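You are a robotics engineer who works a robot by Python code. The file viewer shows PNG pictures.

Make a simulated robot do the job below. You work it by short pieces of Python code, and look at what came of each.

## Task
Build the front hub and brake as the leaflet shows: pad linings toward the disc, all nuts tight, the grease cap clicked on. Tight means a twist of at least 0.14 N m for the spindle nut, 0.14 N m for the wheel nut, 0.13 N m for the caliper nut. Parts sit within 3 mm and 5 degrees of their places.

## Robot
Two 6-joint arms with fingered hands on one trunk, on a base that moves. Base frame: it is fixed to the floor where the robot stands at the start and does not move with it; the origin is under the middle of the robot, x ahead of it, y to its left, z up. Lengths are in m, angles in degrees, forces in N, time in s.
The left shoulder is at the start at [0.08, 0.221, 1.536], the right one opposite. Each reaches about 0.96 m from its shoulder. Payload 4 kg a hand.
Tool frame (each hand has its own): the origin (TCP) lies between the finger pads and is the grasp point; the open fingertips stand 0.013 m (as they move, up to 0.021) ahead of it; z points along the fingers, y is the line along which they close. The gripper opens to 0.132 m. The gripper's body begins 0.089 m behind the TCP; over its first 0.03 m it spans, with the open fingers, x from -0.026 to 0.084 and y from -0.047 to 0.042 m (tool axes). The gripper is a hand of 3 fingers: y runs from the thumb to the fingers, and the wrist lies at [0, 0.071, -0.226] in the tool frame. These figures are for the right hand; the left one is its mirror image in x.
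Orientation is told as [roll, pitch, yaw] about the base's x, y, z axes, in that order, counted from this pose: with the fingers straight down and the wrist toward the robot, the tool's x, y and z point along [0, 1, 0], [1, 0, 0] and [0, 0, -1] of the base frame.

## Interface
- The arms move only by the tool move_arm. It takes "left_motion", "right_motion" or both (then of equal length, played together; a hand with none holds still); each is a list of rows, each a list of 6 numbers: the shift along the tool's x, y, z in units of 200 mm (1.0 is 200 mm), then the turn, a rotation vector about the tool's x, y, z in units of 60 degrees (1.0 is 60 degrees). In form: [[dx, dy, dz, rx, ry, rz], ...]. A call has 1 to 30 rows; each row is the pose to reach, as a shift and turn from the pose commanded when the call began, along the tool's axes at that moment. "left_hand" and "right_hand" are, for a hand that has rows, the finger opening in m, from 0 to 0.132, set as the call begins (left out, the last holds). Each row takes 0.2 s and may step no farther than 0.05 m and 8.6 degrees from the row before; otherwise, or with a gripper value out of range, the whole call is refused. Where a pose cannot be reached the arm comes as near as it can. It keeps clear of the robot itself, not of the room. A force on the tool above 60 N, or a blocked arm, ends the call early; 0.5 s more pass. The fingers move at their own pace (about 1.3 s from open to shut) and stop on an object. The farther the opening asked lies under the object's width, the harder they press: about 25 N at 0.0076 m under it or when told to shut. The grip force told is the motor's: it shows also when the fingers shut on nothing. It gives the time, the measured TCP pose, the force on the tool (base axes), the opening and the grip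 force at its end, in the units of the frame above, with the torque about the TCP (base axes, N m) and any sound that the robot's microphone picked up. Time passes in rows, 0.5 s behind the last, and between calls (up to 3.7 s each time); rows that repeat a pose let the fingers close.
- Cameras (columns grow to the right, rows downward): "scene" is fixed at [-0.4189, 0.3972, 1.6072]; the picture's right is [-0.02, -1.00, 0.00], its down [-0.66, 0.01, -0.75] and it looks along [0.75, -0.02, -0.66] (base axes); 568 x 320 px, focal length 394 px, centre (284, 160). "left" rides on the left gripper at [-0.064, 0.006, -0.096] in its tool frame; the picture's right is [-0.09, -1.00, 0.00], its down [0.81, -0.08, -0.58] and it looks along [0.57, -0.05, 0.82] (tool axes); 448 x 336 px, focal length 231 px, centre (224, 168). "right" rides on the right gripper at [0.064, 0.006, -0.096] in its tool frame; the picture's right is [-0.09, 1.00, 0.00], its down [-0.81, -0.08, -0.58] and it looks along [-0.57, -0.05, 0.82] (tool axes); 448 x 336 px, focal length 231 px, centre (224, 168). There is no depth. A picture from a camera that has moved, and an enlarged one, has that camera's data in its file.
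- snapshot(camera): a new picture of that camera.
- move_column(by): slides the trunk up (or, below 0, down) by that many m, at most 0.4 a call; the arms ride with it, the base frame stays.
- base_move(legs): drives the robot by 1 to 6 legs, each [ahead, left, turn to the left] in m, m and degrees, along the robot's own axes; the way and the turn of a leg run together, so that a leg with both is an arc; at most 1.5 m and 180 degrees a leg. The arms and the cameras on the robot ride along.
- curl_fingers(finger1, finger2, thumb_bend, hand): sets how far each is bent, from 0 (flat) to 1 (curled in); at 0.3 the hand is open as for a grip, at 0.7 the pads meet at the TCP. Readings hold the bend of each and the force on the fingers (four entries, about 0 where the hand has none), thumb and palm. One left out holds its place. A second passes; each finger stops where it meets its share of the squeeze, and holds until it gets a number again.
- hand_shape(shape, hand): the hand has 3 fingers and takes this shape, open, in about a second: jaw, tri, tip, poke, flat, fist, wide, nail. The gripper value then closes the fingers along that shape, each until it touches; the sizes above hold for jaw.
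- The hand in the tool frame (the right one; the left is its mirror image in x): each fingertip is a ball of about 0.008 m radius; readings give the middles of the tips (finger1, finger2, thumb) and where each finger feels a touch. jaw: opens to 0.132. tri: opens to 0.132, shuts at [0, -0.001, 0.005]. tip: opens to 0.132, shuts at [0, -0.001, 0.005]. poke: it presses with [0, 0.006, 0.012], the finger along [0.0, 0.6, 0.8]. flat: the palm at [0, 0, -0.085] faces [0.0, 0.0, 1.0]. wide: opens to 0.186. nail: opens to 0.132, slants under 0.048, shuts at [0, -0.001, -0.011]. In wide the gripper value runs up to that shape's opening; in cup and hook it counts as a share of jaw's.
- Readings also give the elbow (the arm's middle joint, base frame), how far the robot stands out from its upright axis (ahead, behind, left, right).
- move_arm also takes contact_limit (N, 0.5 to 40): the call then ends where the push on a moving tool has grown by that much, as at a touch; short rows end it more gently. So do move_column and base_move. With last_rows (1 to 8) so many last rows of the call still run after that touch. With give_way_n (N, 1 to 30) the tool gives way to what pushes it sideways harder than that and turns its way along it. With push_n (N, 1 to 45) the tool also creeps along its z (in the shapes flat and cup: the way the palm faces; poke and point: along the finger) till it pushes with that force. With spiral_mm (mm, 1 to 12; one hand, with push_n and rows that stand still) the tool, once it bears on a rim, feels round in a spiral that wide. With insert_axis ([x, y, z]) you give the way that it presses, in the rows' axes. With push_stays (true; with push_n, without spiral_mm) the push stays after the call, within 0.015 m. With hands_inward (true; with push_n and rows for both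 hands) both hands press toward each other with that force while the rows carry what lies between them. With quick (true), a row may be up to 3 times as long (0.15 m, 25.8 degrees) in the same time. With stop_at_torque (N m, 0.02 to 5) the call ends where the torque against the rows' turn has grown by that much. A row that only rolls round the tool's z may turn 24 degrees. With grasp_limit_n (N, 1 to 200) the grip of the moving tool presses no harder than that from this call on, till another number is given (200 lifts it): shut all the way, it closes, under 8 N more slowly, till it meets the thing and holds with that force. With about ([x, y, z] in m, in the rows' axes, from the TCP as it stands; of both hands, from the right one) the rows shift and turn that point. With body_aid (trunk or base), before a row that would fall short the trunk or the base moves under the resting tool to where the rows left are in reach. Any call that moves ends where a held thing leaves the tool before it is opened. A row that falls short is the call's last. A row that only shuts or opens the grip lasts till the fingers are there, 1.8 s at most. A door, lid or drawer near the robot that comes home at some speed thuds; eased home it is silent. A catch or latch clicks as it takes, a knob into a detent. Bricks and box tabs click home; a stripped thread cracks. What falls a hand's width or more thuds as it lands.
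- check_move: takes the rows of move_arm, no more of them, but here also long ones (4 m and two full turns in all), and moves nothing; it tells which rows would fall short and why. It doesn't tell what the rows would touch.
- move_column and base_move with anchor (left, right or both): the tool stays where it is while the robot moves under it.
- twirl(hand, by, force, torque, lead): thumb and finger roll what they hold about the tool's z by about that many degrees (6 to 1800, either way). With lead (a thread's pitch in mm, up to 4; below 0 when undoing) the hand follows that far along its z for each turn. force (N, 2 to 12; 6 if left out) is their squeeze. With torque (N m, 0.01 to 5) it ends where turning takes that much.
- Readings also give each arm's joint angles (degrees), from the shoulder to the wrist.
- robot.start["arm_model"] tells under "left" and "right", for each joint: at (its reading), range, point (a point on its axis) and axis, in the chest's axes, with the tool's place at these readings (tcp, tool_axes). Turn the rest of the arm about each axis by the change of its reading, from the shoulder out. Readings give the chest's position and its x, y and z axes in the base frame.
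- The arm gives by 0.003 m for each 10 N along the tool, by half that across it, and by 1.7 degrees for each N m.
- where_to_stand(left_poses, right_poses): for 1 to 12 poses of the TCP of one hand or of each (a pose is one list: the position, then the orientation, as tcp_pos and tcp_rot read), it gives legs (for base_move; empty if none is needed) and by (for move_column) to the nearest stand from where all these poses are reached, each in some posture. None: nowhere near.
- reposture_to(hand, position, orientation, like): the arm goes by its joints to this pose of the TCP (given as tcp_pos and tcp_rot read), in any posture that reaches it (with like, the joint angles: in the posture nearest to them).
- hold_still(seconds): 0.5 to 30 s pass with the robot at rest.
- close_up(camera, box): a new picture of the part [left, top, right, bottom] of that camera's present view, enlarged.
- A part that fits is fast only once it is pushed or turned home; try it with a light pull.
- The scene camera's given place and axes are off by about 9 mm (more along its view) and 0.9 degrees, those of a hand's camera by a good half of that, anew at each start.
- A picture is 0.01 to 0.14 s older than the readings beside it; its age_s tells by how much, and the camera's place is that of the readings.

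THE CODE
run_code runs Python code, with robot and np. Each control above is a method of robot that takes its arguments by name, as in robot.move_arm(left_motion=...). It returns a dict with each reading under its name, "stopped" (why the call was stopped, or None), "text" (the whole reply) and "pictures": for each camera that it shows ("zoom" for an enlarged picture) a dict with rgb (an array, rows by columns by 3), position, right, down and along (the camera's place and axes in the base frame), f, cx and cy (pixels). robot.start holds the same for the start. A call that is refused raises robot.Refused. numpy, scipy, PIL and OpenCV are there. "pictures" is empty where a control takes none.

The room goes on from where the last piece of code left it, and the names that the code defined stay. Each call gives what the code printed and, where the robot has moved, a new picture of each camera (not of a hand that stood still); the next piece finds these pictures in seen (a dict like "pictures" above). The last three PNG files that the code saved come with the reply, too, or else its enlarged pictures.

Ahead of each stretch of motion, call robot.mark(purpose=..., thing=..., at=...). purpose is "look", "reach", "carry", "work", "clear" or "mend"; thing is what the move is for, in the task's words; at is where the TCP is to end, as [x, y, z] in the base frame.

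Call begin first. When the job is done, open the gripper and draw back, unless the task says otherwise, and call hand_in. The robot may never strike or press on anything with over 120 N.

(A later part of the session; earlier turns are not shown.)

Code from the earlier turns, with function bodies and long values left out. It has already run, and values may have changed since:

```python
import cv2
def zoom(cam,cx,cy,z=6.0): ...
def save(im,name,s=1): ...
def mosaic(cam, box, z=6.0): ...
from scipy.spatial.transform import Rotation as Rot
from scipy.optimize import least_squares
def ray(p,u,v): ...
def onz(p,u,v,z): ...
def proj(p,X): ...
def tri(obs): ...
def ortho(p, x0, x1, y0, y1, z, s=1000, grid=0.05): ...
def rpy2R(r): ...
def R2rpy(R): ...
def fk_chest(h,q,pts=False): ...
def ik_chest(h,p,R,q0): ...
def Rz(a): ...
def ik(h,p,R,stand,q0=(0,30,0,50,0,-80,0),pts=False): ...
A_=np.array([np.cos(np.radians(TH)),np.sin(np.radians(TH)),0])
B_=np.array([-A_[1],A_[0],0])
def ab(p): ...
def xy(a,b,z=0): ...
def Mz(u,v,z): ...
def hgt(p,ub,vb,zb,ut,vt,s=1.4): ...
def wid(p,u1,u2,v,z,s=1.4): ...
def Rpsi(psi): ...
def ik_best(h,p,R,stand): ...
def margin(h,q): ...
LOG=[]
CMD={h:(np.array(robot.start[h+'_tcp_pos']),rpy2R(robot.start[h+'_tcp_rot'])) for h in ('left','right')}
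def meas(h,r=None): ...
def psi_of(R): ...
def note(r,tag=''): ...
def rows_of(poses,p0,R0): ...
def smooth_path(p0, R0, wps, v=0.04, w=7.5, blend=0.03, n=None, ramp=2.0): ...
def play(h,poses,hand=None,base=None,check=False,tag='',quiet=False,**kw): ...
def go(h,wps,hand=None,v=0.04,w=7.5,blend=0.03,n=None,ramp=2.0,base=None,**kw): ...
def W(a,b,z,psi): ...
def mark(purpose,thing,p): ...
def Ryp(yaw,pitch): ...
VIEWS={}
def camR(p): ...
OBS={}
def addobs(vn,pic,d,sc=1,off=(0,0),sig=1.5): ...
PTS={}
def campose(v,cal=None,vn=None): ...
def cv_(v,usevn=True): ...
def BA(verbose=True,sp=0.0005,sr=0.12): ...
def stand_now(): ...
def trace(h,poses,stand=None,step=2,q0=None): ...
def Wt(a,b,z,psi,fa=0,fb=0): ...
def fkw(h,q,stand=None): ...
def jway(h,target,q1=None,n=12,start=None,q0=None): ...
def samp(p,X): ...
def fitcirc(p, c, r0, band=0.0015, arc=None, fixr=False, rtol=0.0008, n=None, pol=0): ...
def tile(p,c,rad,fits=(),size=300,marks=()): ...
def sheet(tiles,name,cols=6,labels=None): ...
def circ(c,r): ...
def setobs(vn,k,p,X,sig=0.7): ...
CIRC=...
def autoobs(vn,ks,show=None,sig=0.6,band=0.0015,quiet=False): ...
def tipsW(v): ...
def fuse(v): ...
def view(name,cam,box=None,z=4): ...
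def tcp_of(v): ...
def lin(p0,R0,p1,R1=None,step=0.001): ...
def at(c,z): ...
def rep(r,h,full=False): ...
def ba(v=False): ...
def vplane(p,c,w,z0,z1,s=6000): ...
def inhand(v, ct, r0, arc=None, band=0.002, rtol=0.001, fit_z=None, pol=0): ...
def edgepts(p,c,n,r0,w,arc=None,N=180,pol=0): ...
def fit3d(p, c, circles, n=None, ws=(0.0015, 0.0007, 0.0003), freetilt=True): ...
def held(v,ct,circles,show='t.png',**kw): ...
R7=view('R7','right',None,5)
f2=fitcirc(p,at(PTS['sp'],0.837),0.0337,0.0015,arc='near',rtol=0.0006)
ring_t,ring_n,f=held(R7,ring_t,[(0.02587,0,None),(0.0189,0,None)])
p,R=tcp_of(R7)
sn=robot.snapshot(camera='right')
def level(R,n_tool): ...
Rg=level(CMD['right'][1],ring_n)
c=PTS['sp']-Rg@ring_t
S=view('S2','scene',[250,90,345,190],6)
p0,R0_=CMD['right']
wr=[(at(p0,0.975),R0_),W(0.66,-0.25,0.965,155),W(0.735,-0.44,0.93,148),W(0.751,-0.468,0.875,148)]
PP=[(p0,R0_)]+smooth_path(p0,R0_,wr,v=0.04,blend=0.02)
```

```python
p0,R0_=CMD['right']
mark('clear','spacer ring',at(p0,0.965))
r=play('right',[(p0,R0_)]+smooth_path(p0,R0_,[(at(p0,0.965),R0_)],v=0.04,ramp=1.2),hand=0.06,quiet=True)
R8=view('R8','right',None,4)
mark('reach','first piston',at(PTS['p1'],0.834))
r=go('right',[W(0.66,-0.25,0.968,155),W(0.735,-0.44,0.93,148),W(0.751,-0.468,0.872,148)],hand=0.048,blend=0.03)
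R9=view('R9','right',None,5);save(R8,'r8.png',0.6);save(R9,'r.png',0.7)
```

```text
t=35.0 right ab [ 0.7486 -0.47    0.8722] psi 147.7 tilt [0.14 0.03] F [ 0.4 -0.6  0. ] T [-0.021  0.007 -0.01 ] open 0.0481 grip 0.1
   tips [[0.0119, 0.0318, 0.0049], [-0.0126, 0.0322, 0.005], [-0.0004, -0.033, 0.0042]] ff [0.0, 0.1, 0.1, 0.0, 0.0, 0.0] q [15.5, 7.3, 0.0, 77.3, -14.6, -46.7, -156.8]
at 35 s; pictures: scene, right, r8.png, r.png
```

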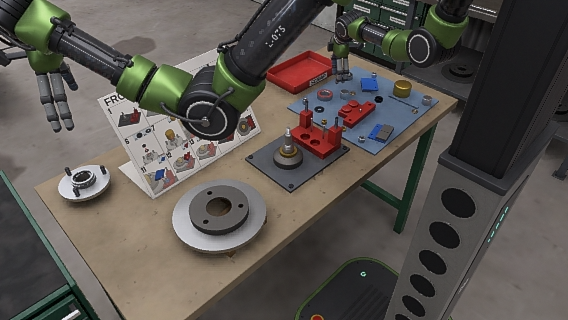

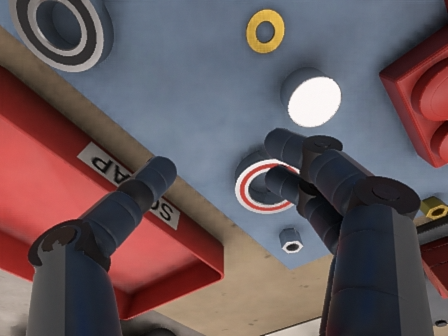

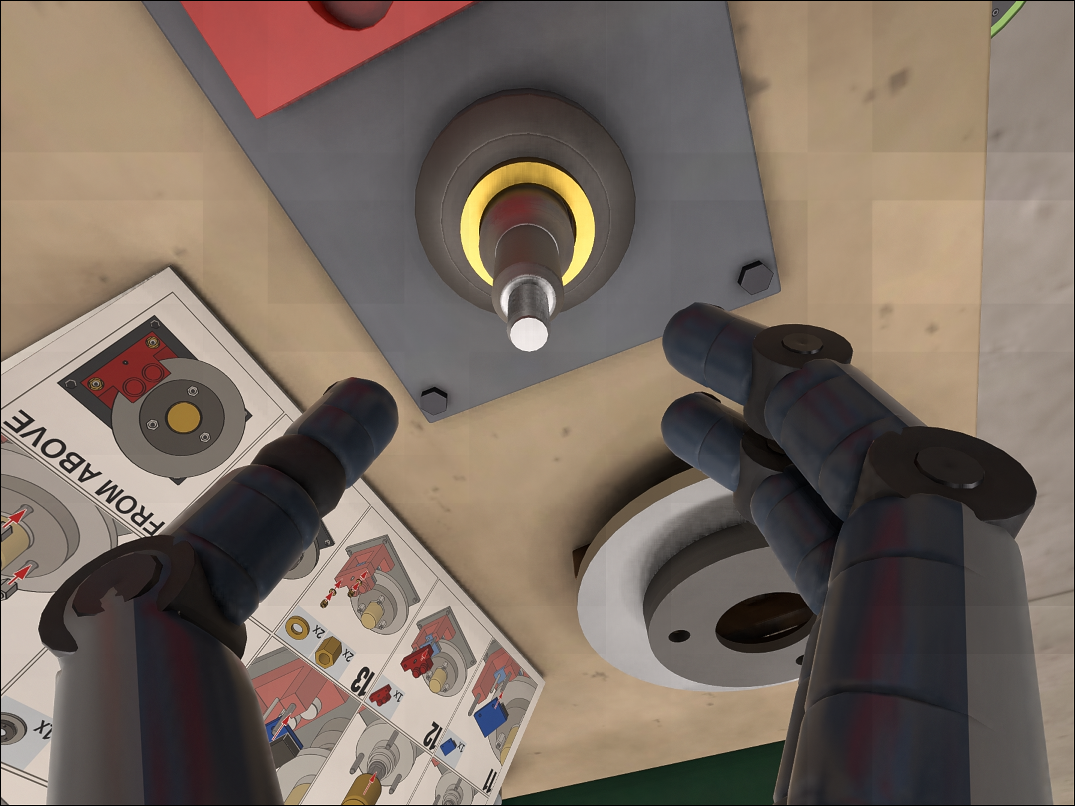

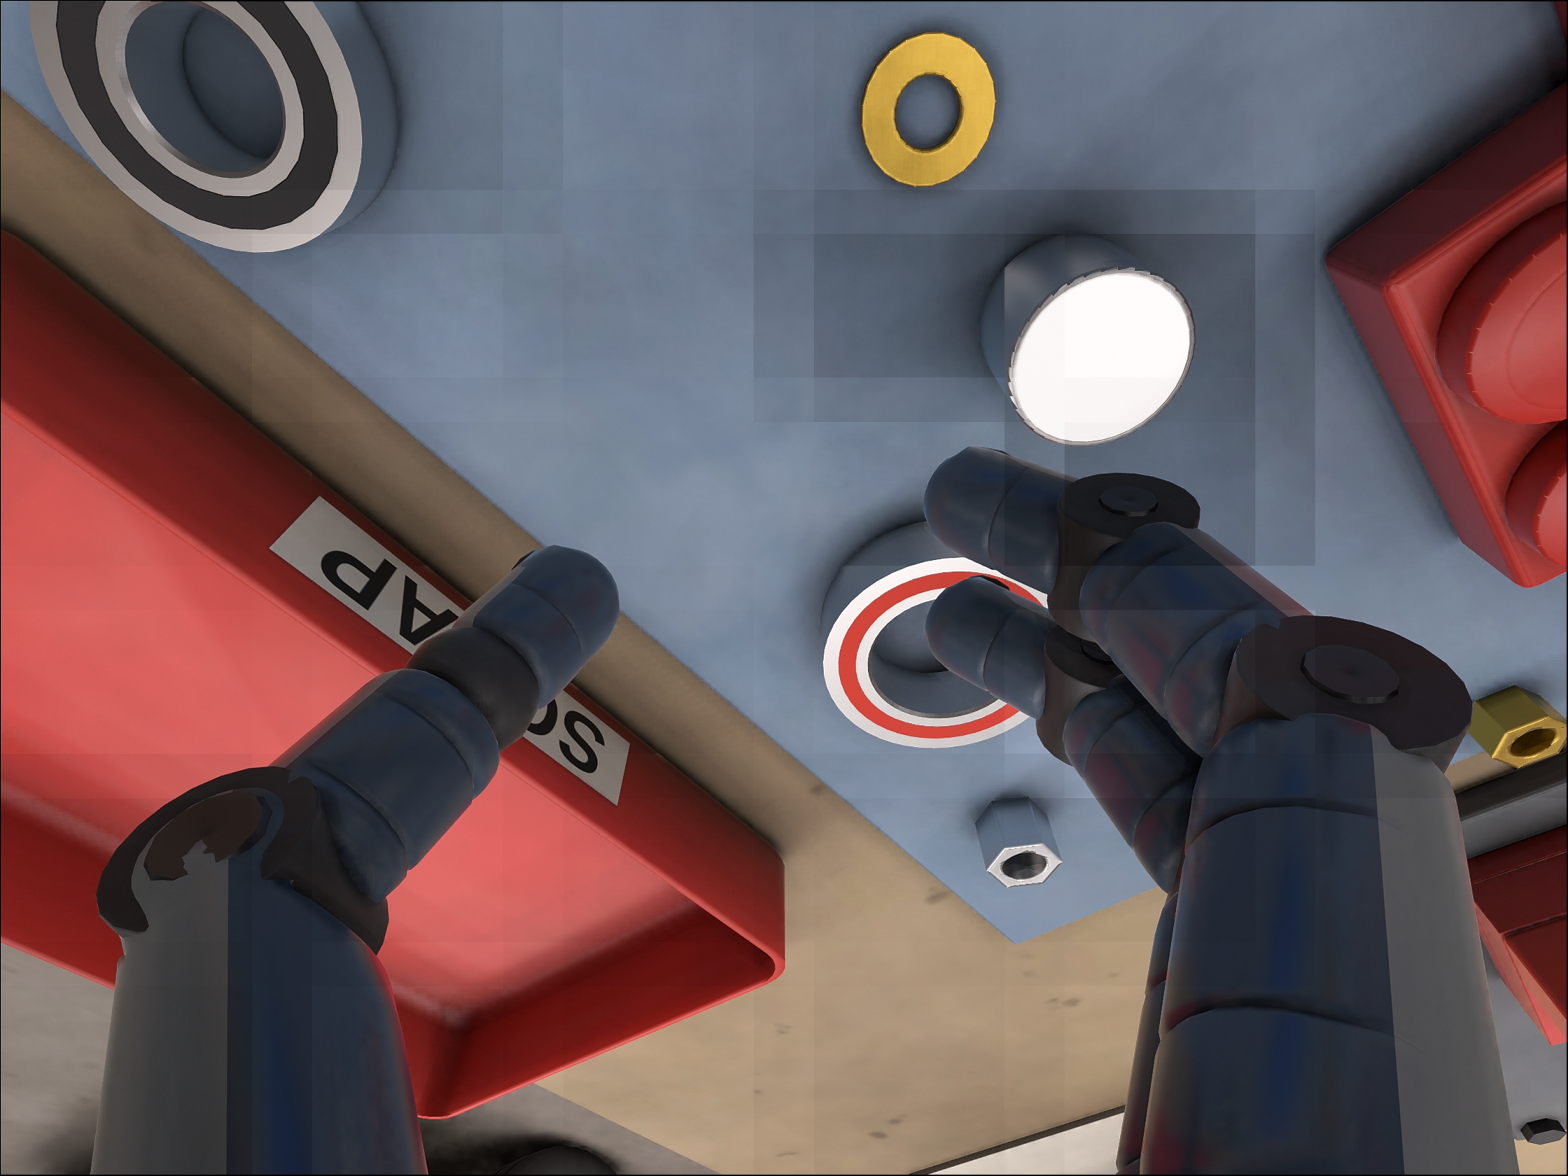

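```python
S3=view('S3','scene',[240,55,450,200],6)
p=cv_(S3);im=S3['rgb'].copy()
for k,X in PTS.items():
    cv2.drawMarker(im,tuple(np.round(proj(p,X)).astype(int)),(255,0,255),0,9,1)
save(im,'s.png',1.3)
addobs('R8',R8,dict(sp=(529,334),boltA=(433,402),boltB=(758,278),dh1=(679,635)),0.6,sig=1.2)
autoobs('R8',['sp']);autoobs('R9',['gw1','bb','rb'],band=0.002)
addobs('R9',R9,dict(wn1=(1024,864),gn1=(1534,741)),0.7,sig=2)
sd=ba()
p=cv_(R9);c=onz(p,1103/0.7,358/0.7,PTS['p1'][2]);f=fitcirc(p,c,0.015,0.002,rtol=0.001,pol=-1);print(ab(f['c']),f['r'],f['rms'],f['frac'])
save(tile(p,f['c'],0.03,[f],500),'t.png')
for t,l,c_ in LOG[-3:]: print(l['text'][-300:])
```

```text
R8 sp [-0.43  0.86  0.  ] 5.0 1.0 0.2 
R9 gw1 [-0.26  0.55  0.  ] 11.31 1.0 0.33 
R9 bb [-0.23  0.41  0.  ] 19.88 0.69 0.35 SKIP
R9 rb [-0.1   0.83  0.  ] 25.53 0.83 0.32 
chi2 76.0 dof 206
scene [ 5.22  0.4  -9.44 -0.66 -0.37 -0.15] +- [1.56 1.62 1.53 0.06 0.07 0.06]
left [ 1.68  1.84 -2.21  0.07  0.02  0.01] +- [0.6  0.88 1.06 0.07 0.07 0.06]
right [ 1.67 -5.74 -6.22 -0.12  0.15  0.24] +- [0.35 0.8  1.07 0.06 0.06 0.05]
[ 0.6902 -0.4531  0.8329] 0.014875971375045023 0.4950032557291133 1.0
0.32]
chest position: [0.2154, 0.0695, 1.5362]
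chest axes: [[0.7255, 0.6882, -0.0024], [-0.6882, 0.7255, -0.0016], [0.0007, 0.0028, 1.0]]
stopped in row 12 (right hand): the force on the tool changed by as much as was asked; the commanded pose now lies on the row's line, as far along as the tool got
rn about the tool's z of: [50.0, -50.0]
trunk travel left (down, up): [-0.789, 0.051]
robot x, y, heading: [0.2124, 0.0668, 43.4]
stands out: [0.639, 0.29, 0.618, 0.32]
chest position: [0.2152, 0.0691, 1.5363]
chest axes: [[0.7255, 0.6882, -0.0021], [-0.6882, 0.7255, -0.0015], [0.0005, 0.0025, 1.0]]
 about the tool's z of: [340.0, -10.0]
trunk travel left (down, up): [-0.789, 0.051]
robot x, y, heading: [0.2124, 0.0668, 43.4]
stands out: [0.638, 0.29, 0.617, 0.448]
chest position: [0.2149, 0.0683, 1.5364]
chest axes: [[0.7255, 0.6882, -0.0024], [-0.6882, 0.7255, -0.0007], [0.0013, 0.0021, 1.0]]
at 35 s; pictures: s.png, t.png
```

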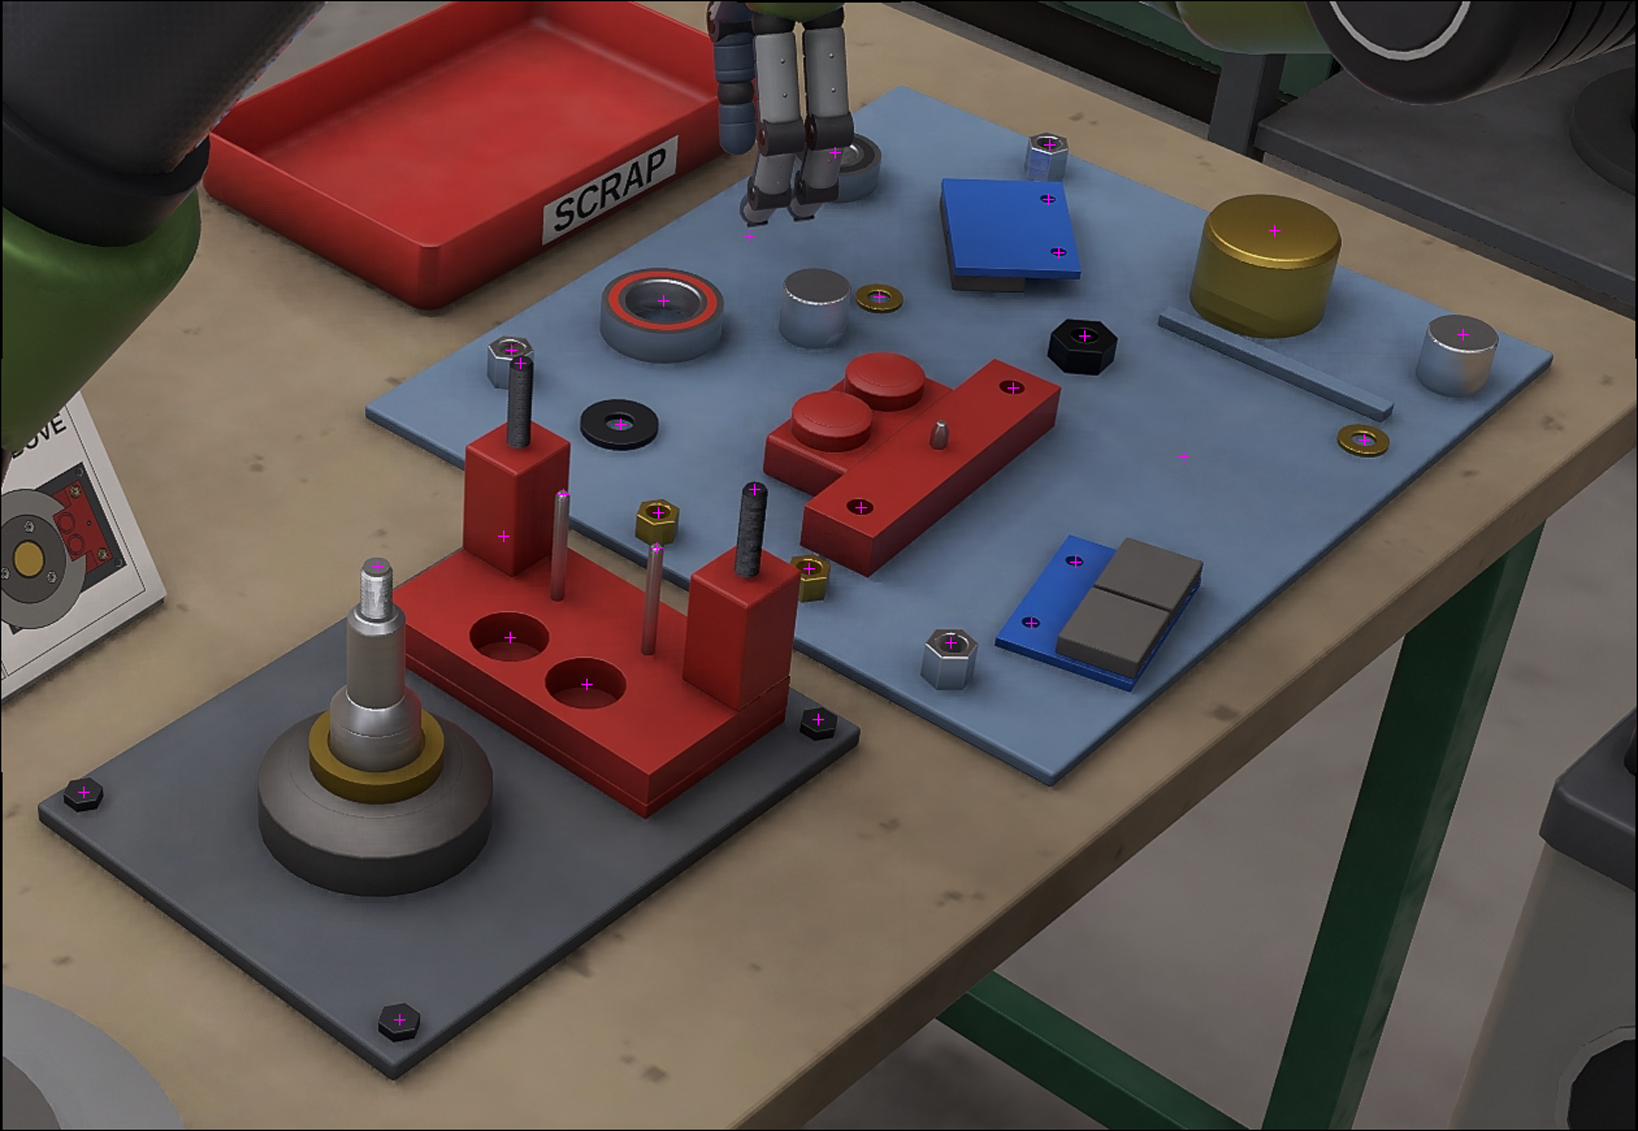

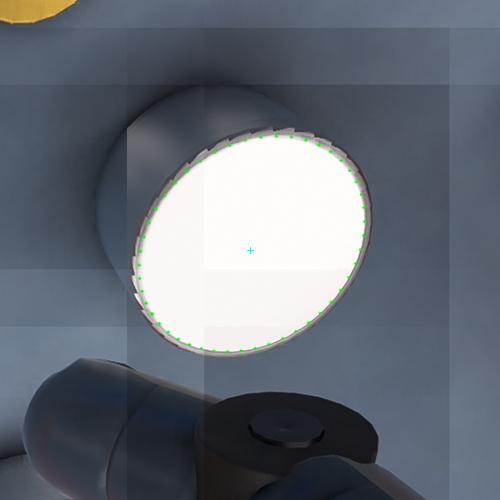

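```python
for k in list(OBS):
    if k[1]=='p1': OBS[(k[0],'p1old')]=OBS.pop(k)
PTS['p1old']=PTS['p1'];PTS['p1']=f['c']
for vn in ('R6','L1'):
    p=cv_(VIEWS[vn]);sc=[]
    for dz in np.arange(0.008,0.026,0.0005):
        c=PTS['bore1']-[0,0,dz];d=ab(c-p['position']);m=np.arctan2(d[1],d[0]);th=m+np.linspace(-.7,.7,30);U=np.cos(th)[:,None]*A_+np.sin(th)[:,None]*B_
        im,_=samp(p,c+U[:,None]*np.array([0.0158,0.0168])[None,:,None]);sc.append((np.abs(im[:,0]-im[:,1]).sum(1).mean(),dz))
    print(vn,sorted(sc)[-3:])
CMD['right']=tcp_of(R9)
Rg=Rpsi(102);c=PTS['p1']-Rg@[0.0005,0.0025,0]
mark('reach','first piston',at(c,0.834))
r=go('right',[(at(c,0.866),Rg),(at(c,0.834),Rg)],v=0.025,blend=0.008,hand=0.046)
R10=view('R10','right',[100,60,350,260],6);save(R10,'r.png',0.6)
p=cv_(R10);f=fitcirc(p,PTS['p1'],0.0149,0.002,rtol=0.0005,pol=-1);pp,R=tcp_of(R10);print(R.T@(f['c']-pp)*1000,f['r'],f['rms'],f['frac'])
```

```text
R6 [(np.float32(46.866665), np.float64(0.016000000000000007)), (np.float32(54.033333), np.float64(0.015000000000000006)), (np.float32(61.033333), np.float64(0.015500000000000007))]
L1 [(np.float32(34.233334), np.float64(0.016000000000000007)), (np.float32(38.6), np.float64(0.015000000000000006)), (np.float32(45.2), np.float64(0.015500000000000007))]
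t=37.6 right ab [ 0.6906 -0.456   0.8338] psi 102.1 tilt [-0.16  0.27] F [ 0.4 -0.1 -0.3] T [-0.013 -0.029  0.04 ] open 0.046 grip 0.1
   tips [[0.0125, 0.0303, 0.0049], [-0.0113, 0.0313, 0.0041], [0.0003, -0.0319, 0.0044]] ff [0.1, 0.0, 0.1, 0.0, 0.0, 0.0] q [9.7, 5.3, 0.0, 73.3, -40.1, -67.4, -99.6]
[1.862  3.4726 1.7723] 0.014632344808799814 0.8593184444321693 0.3388888888888889
at 38 s; pictures: scene, right, r.png
```

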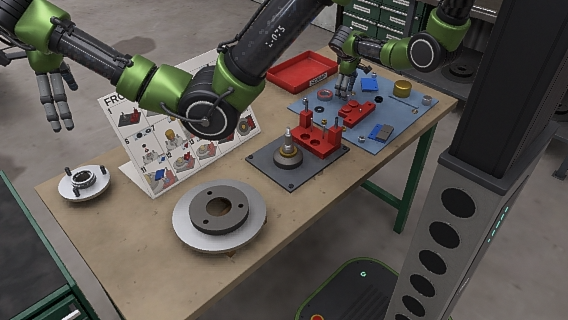

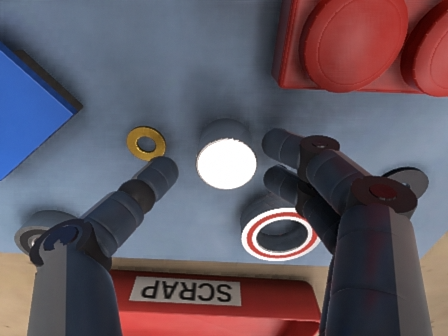

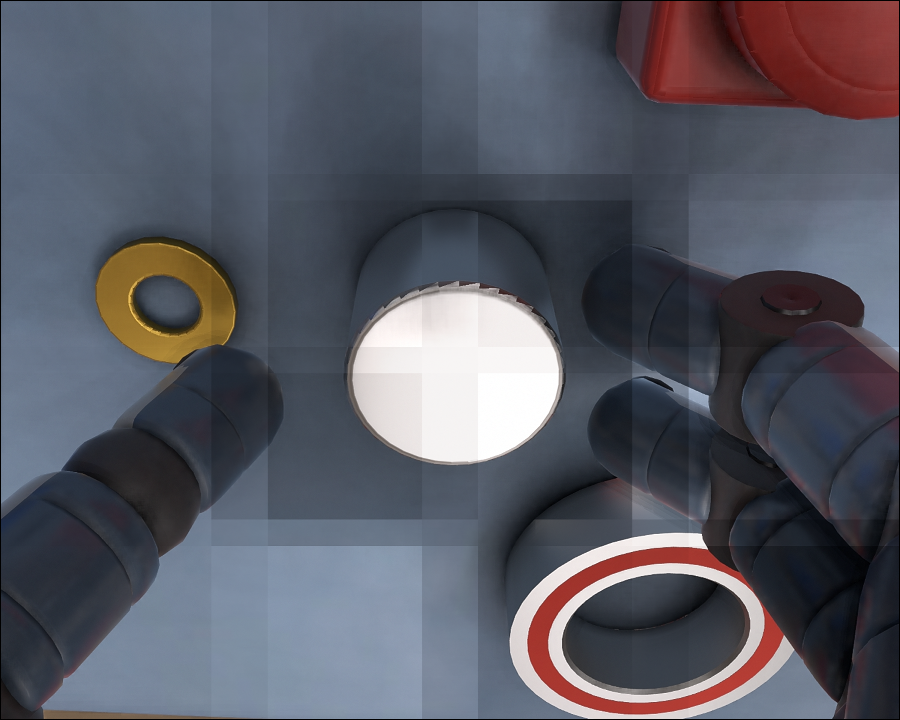

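```python
p0,R0_=CMD['right']
r=play('right',[(p0,R0_)]*2,hand=0.0,grasp_limit_n=10)
Rg=Rpsi(173);pt=np.array([0.001,0.003,0.001]);c=PTS['bore1']-Rg@pt
wr=[(at(p0,0.89),R0_),W(0.675,-0.36,0.96,120),W(0.63,-0.22,0.972,160),(at(c,0.968),Rg),(at(c,0.90),Rg)]
PP=smooth_path(p0,R0_,wr,v=0.04,blend=0.02)
trace('right',PP,step=3)
if r['right_opening']>0.015:
    mark('carry','first piston',at(c,0.845))
    r=play('right',PP)
    R11=view('R11','right',None,5);save(R11,'r.png',0.7)
```

```text
t=39.3 right ab [ 0.6904 -0.4561  0.8333] psi 102.2 tilt [-0.16  0.27] F [-0.5  0.5 -0.3] T [ 0.015 -0.014  0.   ] open 0.0241 grip 7.2
   tips [[0.0119, 0.0218, 0.0048], [-0.0118, 0.017, 0.0048], [-0.0004, -0.0216, 0.0043]] ff [3.7, 2.6, 0.0, 0.1, 6.6, 0.0] q [9.7, 5.3, 0.0, 73.2, -40.2, -67.3, -99.5]
   >> right_touch: [[0.009, 0.0153, 0.0055], [-0.0068, 0.0121, 0.005], [0.0013, -0.0146, 0.0039]]
1 [ 0.6912 -0.4554  0.8434] psi 102 [  10.    6.    0.   74.  -40.  -68. -100.] m 47 
4 [ 0.6835 -0.4101  0.9233] psi 111 [   4.   -0.    0.   94.  -37.  -78. -112.] m 37 
7 [ 0.6644 -0.3272  0.9628] psi 129 [  -8.   -6.    0.  106.  -34.  -79. -122.] m 36 
10 [ 0.6407 -0.2532  0.9692] psi 151 [ -19.  -10.    0.  111.  -30.  -75. -131.] m 36 
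13 [ 0.6214 -0.1659  0.966 ] psi 171 [ -31.   -9.    0.  111.  -26.  -71. -138.] m 34 
16 [ 0.62  -0.157  0.9  ] psi 173 [ -32.   -9.    0.   99.  -28.  -61. -133.] m 39 
t=43.1 right ab [ 0.6179 -0.1566  0.9005] psi 173.3 tilt [-0.1   0.01] F [ 0.2 -0.3 -1.3] T [-0.     0.014 -0.01 ] open 0.0238 grip 9.5
   tips [[0.0119, 0.0218, 0.0048], [-0.0118, 0.017, 0.0048], [0.0002, -0.0213, 0.0042]] ff [5.2, 4.4, 0.1, 0.0, 9.0, 0.0] q [-32.5, -9.7, 0.0, 100.4, -27.8, -60.8, -133.4]
   >> right_touch: [[0.0094, 0.015, 0.0055], [-0.0082, 0.0117, 0.0052], [0.0013, -0.0145, 0.004]]
at 43 s; pictures: scene, right, r.png
```

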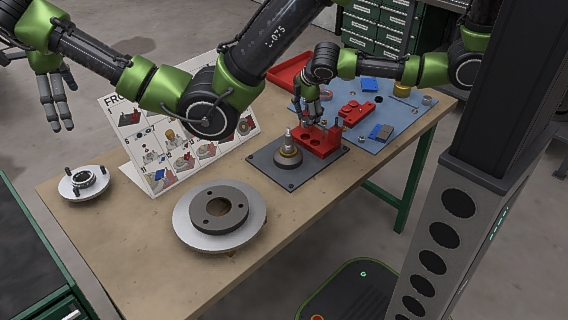

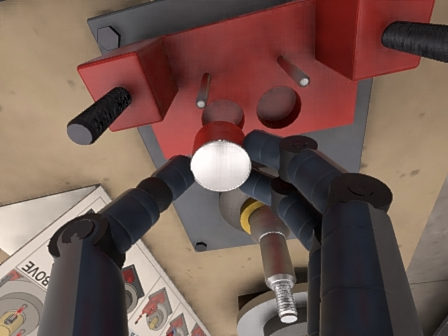

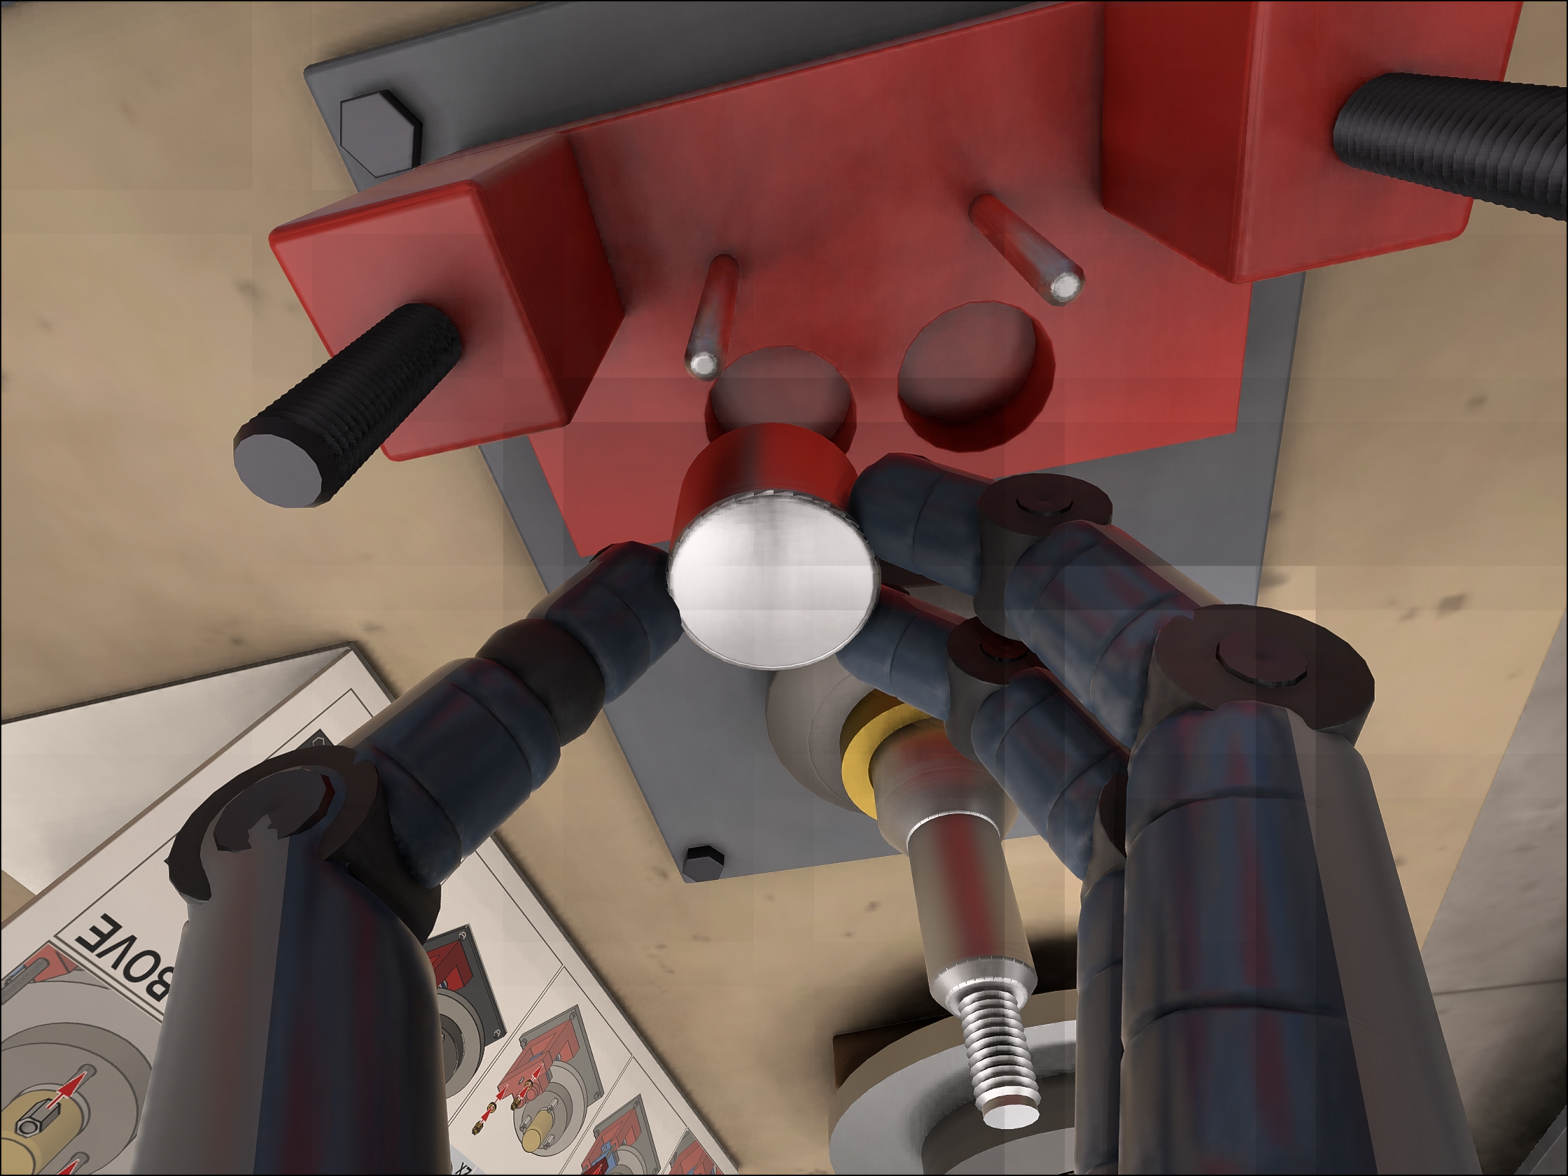

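```python
addobs('R11',R11,dict(boltC=(378,136),boltA=(702,867),pin1=(703,364),pin2=(1066,287),stud1=(279,470),sp=(1012,1116)),0.7,sig=1.2)
CIRC['stud1']=CIRC['stud2']=0.004
autoobs('R11',['bore2','sp','stud1']);autoobs('R6',['stud1','stud2'])
p=cv_(R11);f=fitcirc(p,PTS['bore1'],0.01634,0.0015,arc='near',fixr=True);print(ab(f['c']-PTS['bore1'])*1000,f['rms'],f['frac']);setobs('R11','bore1',p,f['c'],1)
sd=ba(True)
for k in ('sp','pin1','pin2','stud1','stud2','bore1','bore2'): print(k,ab(PTS[k]))
pp,R=tcp_of(R11);m=psi_of(R)+90
p_t,p_n,f=held(R11,(0.001,0.0,0.0015),[(0.01488,0,None,-1),(0.0159,-0.025,(m,50))])
print('tcp',ab(pp),'bottom-bore',ab(f['c']-0.025*f['n']-PTS['bore1'])*1000)
```

```text
R11 bore2 [-0.1   0.06  0.  ] 16.48 0.96 0.61 
R11 sp [-0.46  0.2   0.  ] 5.04 0.99 0.34 
R11 stud1 [0.4  0.03 0.  ] 4.02 0.97 0.39 
R6 stud1 [0.66 0.05 0.  ] 4.0 0.96 0.33 
R6 stud2 [ 0.05 -0.02  0.  ] 4.05 0.93 0.57 
[-0.128   0.2141  0.    ] 0.6696845947089718 0.9777777777777777
chi2 81.2 dof 222
scene [ 5.26  0.16 -9.4  -0.67 -0.37 -0.15] +- [1.52 1.59 1.49 0.06 0.07 0.06]
left [ 1.79  1.89 -2.17  0.07  0.01  0.  ] +- [0.59 0.86 1.04 0.07 0.07 0.06]
right [ 1.72 -5.78 -6.2  -0.11  0.14  0.26] +- [0.32 0.8  1.04 0.05 0.06 0.05]
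S1 n 35 rms 0.61 vn  []
L0 n 7 rms 0.44 vn [-0.23  0.02 -0.12  0.    0.04 -0.02] []
L1 n 26 rms 0.51 vn [ 0.13 -0.08 -0.07  0.03  0.02  0.08] []
L2 n 28 rms 0.86 vn [-0.39 -0.07  0.09 -0.02 -0.   -0.06] []
R1 n 12 rms 0.36 vn [ 0.21 -0.08 -0.29  0.04 -0.   -0.01] []
R0 n 1 rms 0.48 vn [-0.08 -0.06 -0.03 -0.01  0.01 -0.  ] []
R2 n 9 rms 0.38 vn [ 0.21  0.24  0.41  0.01 -0.02  0.  ] []
R3 n 11 rms 0.29 vn [-0.32  0.34  0.13 -0.03  0.03 -0.04] []
R4 n 5 rms 0.26 vn [-0.27 -0.3   0.24  0.02 -0.01  0.03] []
R6 n 12 rms 0.56 vn [-0.25  0.25  0.44  0.08  0.    0.06] []
R7 n 3 rms 0.42 vn [ 0.2  -0.17 -0.28 -0.01 -0.02  0.02] []
R8 n 4 rms 0.46 vn [ 0.44 -0.14 -0.23  0.01 -0.   -0.01] []
R9 n 4 rms 0.31 vn [ 0.25 -0.06 -0.29 -0.01 -0.02 -0.  ] []
R11 n 8 rms 0.34 vn [ 0.12  0.12 -0.02 -0.05 -0.01 -0.06] []
sp [ 0.5959 -0.0596  0.9334]
pin1 [ 0.621  -0.1905  0.8862]
pin2 [ 0.5708 -0.1905  0.8863]
stud1 [ 0.6574 -0.2023  0.9267]
stud2 [ 0.5351 -0.2022  0.9266]
bore1 [ 0.6168 -0.1576  0.8339]
bore2 [ 0.5749 -0.1576  0.8337]
in hand mm [ 4.46  0.85 -1.88] tilt deg [2.61 0.91] inliers 0.86
tcp [ 0.6189 -0.1569  0.9   ] bottom-bore [ 1.1368 -2.551  43.0187]
at 43 s; pictures: t.png
```

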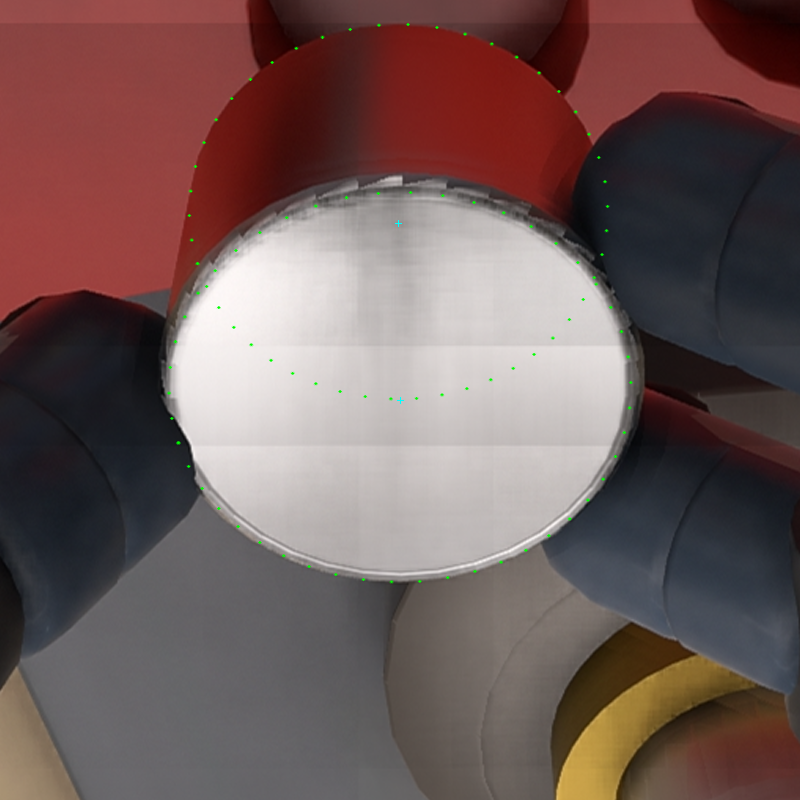

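```python
def fitmv(items,c,n=None,ws=(0.0015,0.0007,0.0003),zprior=None,tiltprior=None,skip=None):
    # items: (view, radius, offset along n, arc, pol); zprior=(z,sigma); tiltprior=(n0,sigma_deg)
    c=np.array(c,float);n=np.array([0,0,1.]) if n is None else np.array(n,float)
    for w in ws:
        Ds=[]
        for p,r0,off,arc,pol in items:
            o=np.array(p['position']);px=np.linalg.norm(c-o)/p['f']
            Ds.append((o,edgepts(p,c+n*off,n,r0,max(w,2*px),arc,pol=pol)-o,px))
        def un(x):
            m=n+(x[3]*A_+x[4]*B_)*0.03;return c+x[:3]*0.001,m/np.linalg.norm(m)
        def res(x):
            cc,m=un(x);out=[]
            for (p,r0,off,arc,pol),(o,Dd,px) in zip(items,Ds):
                c2=cc+m*off;X=o+Dd*(((c2-o)@m)/(Dd@m))[:,None];e=(np.linalg.norm(X-c2,axis=1)-r0)/px
                fs=max(0.7,w/px/5);out.append(np.sign(e)*fs*np.sqrt(np.log1p((e/fs)**2))/5)
            out.append(x[3:]*1e-3)
            if zprior: out.append([(cc[2]-zprior[0])/zprior[1]])
            if tiltprior: out.append((m-tiltprior[0])[:2]*57.3/tiltprior[1])
            return np.concatenate(out)
        s=least_squares(res,np.zeros(5));c,n=un(s.x)
    e1=A_-n*(A_@n);e1/=np.linalg.norm(e1)
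    return dict(c=c,n=n,inl=np.mean(np.abs(s.fun)<0.17),fits=[dict(c=c+n*q[2],r=q[1],e=(e1,np.cross(n,e1))) for q in items])
def sview(name,X,hw=45):
    uv=proj(cv_(VIEWS['S1']),X)/6+30
    return cv_(view(name,'scene',[round(uv[0]-hw),max(0,round(uv[1]-hw*0.56*2)),round(uv[0]+hw),max(0,round(uv[1]-hw*0.56*2))+round(hw*0.56*4)],6))
c=cv_(R11);pp,R=tcp_of(R11)
X0=pp+R@[0.0026,0.0008,0.001]
Sv=sview('Sx',X0)
f=fitmv([(c,0.0159,-0.0008,(m+180,80),0),(c,0.0159,-0.0245,(m,50),0)],X0,zprior=(X0[2],0.0003),tiltprior=(-R[:,2],1.0))
print(R.T@(f['c']-pp)*1000,R.T@f['n']*57.3,f['inl'])
sheet([tile(c,f['c'],0.025,f['fits'],800),tile(Sv,f['c'],0.035,f['fits'],800)],'t.png')
```

```text
[2.4805 0.5636 0.704 ] [ -0.6287   0.3284 -57.2956] 0.8871951219512195
at 43 s; pictures: t.png
```

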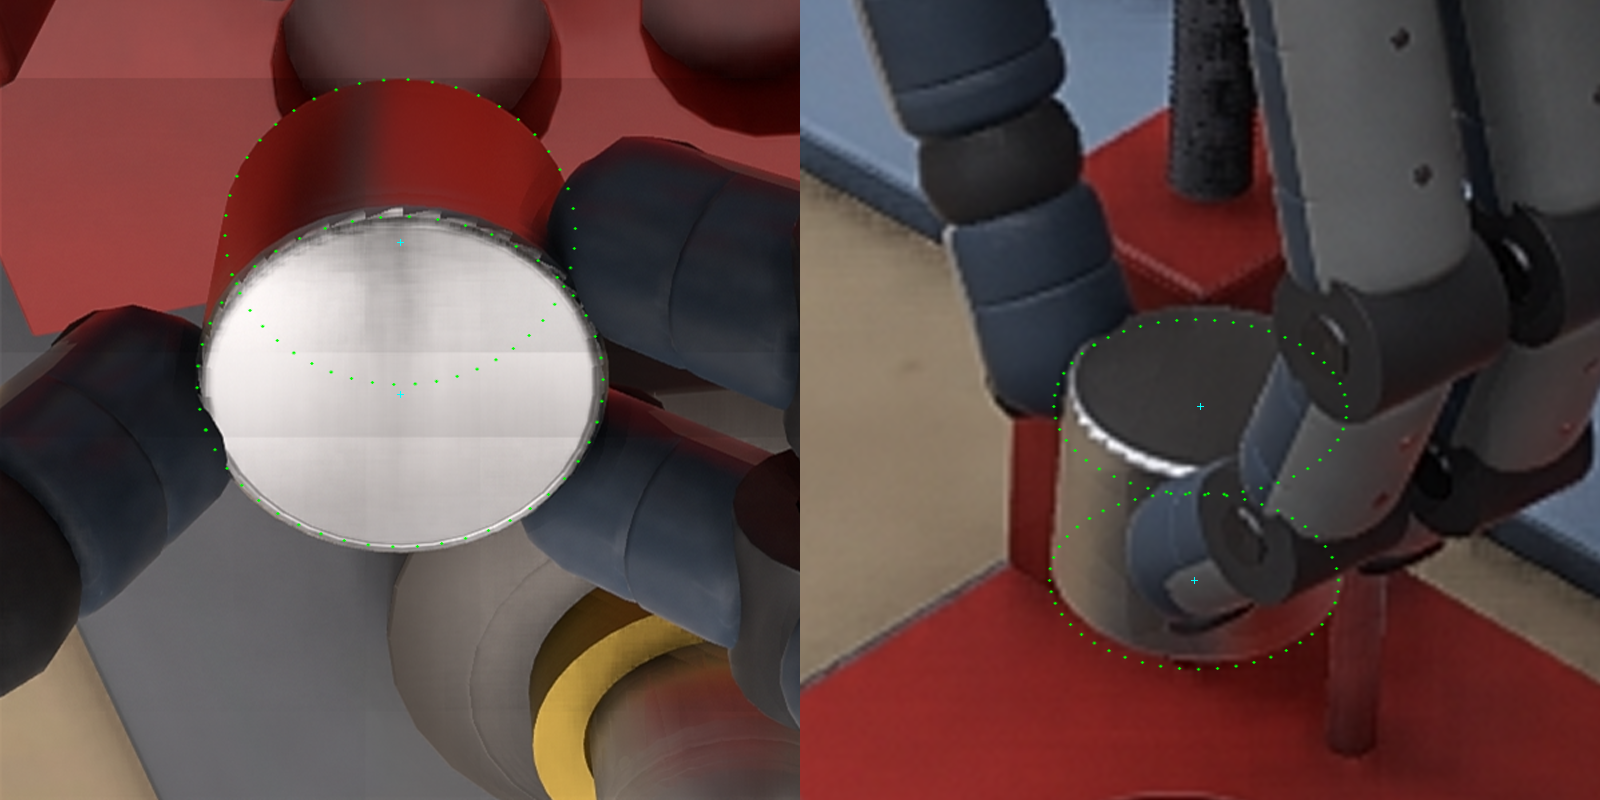

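```python
f=fitmv([(c,0.01488,0,[(m+180,60),(m+70,15),(m-60,15)],-1),(c,0.0159,-0.0245,(m,50),0),(Sv,0.0159,-0.0008,(10,45),0),(Sv,0.0159,-0.0245,(100,45),0)],f['c']+R@[0.0007,0,-0.001],ws=(0.0006,0.0003),tiltprior=(-R[:,2],1.5))
p_t=R.T@(f['c']-pp);p_n=R.T@f['n'];print(p_t*1000,p_n*57.3,f['inl'])
sheet([tile(c,f['c'],0.025,f['fits'],700),tile(Sv,f['c'],0.035,f['fits'],700)],'t.png')
```

```text
[ 3.2035  0.413  -0.3626] [  0.1743  -0.3094 -57.2989] 0.8589108910891089
at 43 s; pictures: t.png
```

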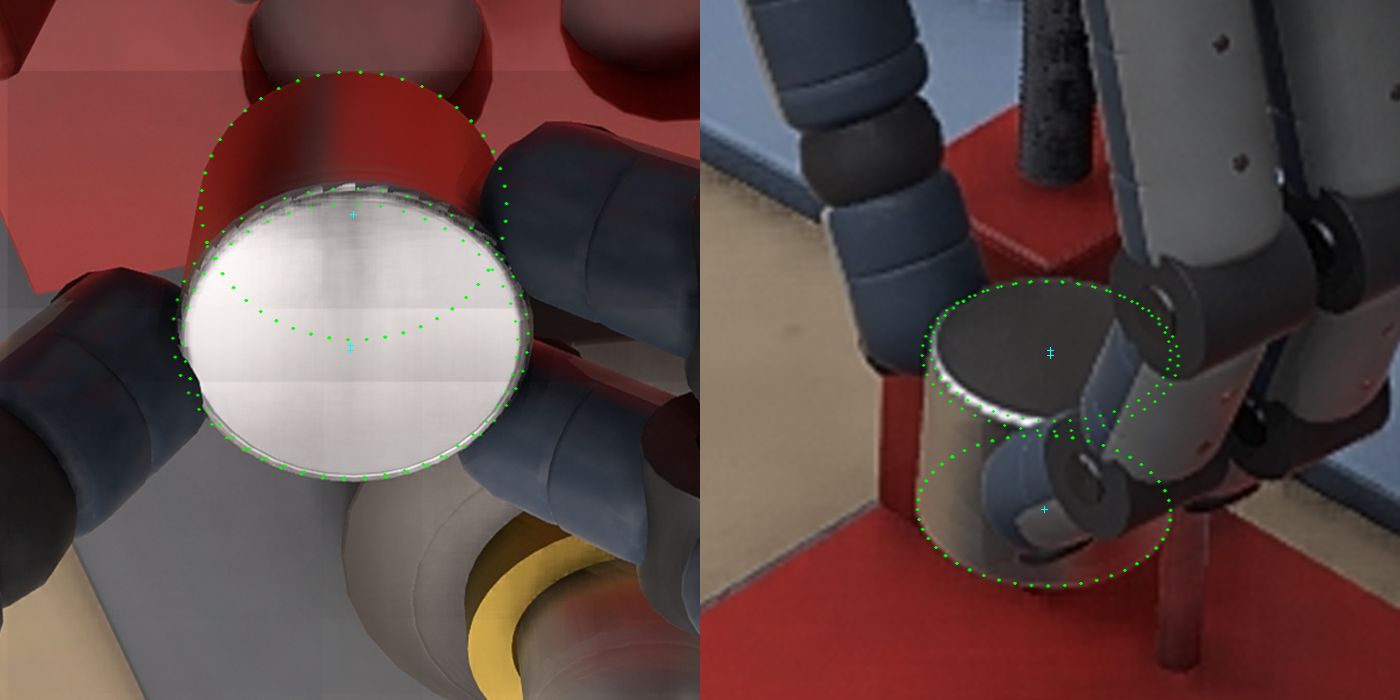

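```python
CMD['right']=tcp_of(R11)
Rg=Rpsi(173);c=PTS['bore1']-Rg@[0.0031,0.0005,0]
PP=smooth_path(*CMD['right'],[(at(c,0.885),Rg),(at(c,0.863),Rg)],v=0.012,ramp=1,blend=0.005)+lin(at(c,0.863),Rg,at(c,0.8495),step=0.0015)
r=play('right',PP,contact_limit=4)
Rx=view('Rx','right',[100,40,350,260],6);Sv=sview('Sx',c)
sheet([tile(cv_(Rx),at(PTS['bore1'],0.845),0.03,[circ(PTS['bore1'],0.0164)],700),tile(Sv,at(PTS['bore1'],0.845),0.04,[circ(PTS['bore1'],0.0164)],700)],'t.png')
```

```text
t=46.8 right ab [ 0.6186 -0.1541  0.8499] psi 173.3 tilt [-0.11 -0.09] F [ 0.2 -1.1 -1.7] T [-0.001  0.042 -0.01 ] open 0.0239 grip 9.9
   tips [[0.012, 0.02, 0.0052], [-0.0117, 0.0152, 0.0053], [0.0002, -0.0213, 0.0042]] ff [5.8, 4.6, 0.0, 0.0, 9.3, 0.0] q [-33.1, -8.3, 0.0, 90.6, -30.8, -53.8, -127.9]
   >> right_touch: [[0.0088, 0.015, 0.0052], [-0.008, 0.0125, 0.0054], [0.0009, -0.0149, 0.0039]]
at 47 s; pictures: scene, right, t.png
```

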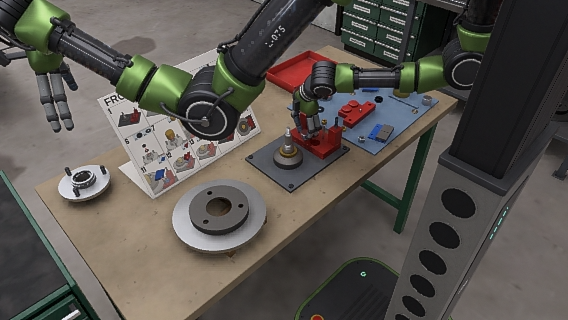

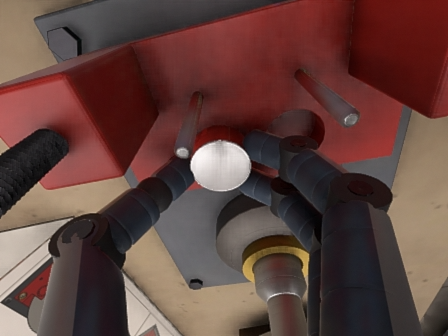

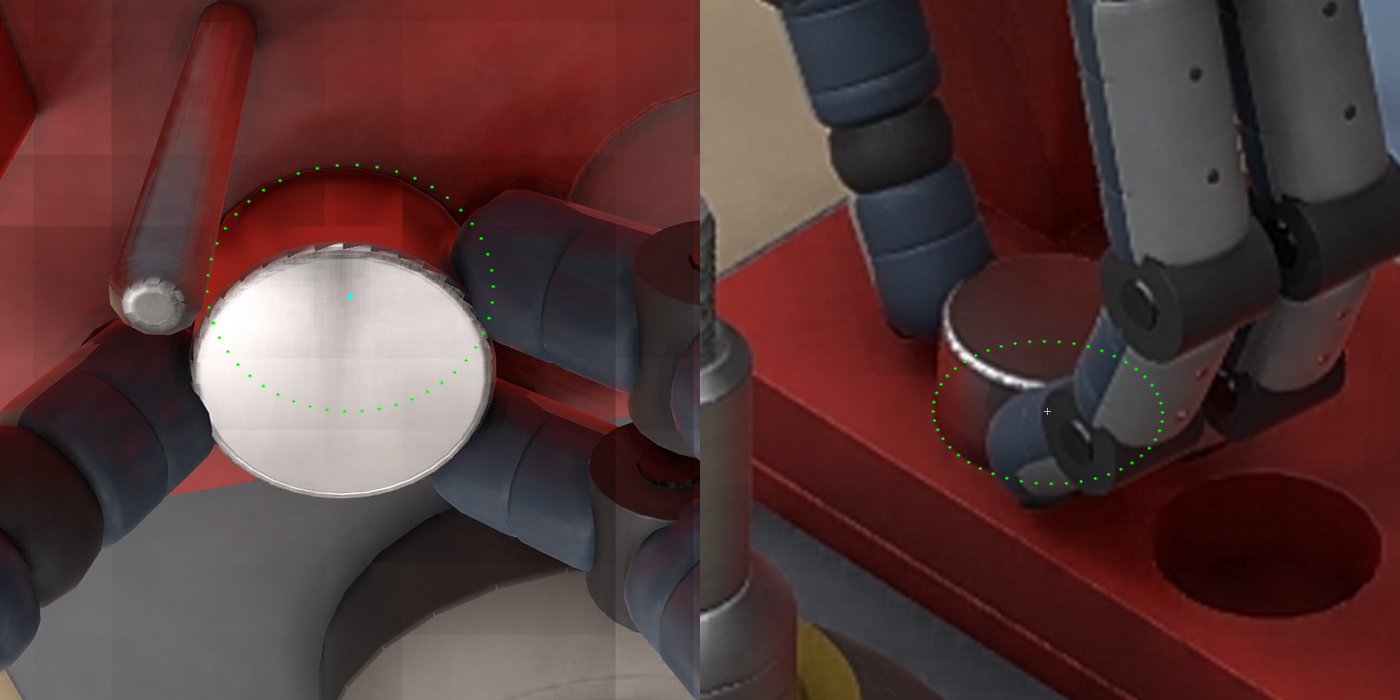

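```python
p0,R0_=CMD['right']
mark('clear','first piston',at(p0,0.96))
r=play('right',[(p0,R0_)],hand=0.042)
Rx=view('Rx','right',[100,40,350,260],6);Sv=sview('Sx',c)
fits=[circ(at(PTS['bore1'],0.8435),0.0149)]
sheet([tile(cv_(Rx),at(PTS['bore1'],0.845),0.03,fits,700),tile(Sv,at(PTS['bore1'],0.845),0.04,fits,700)],'t.png')
```

```text
t=47.9 right ab [ 0.6189 -0.1538  0.8495] psi 173.3 tilt [-0.1   0.01] F [0.6 0.4 0.2] T [-0.007 -0.021 -0.02 ] open 0.041 grip 0.1
   tips [[0.013, 0.028, 0.0062], [-0.0121, 0.0274, 0.0048], [0.0005, -0.0297, 0.0041]] ff [0.0, 0.0, 0.1, 0.0, 0.1, 0.0] q [-33.1, -8.2, 0.0, 90.5, -30.8, -53.7, -127.9]
at 48 s; pictures: scene, right, t.png
```

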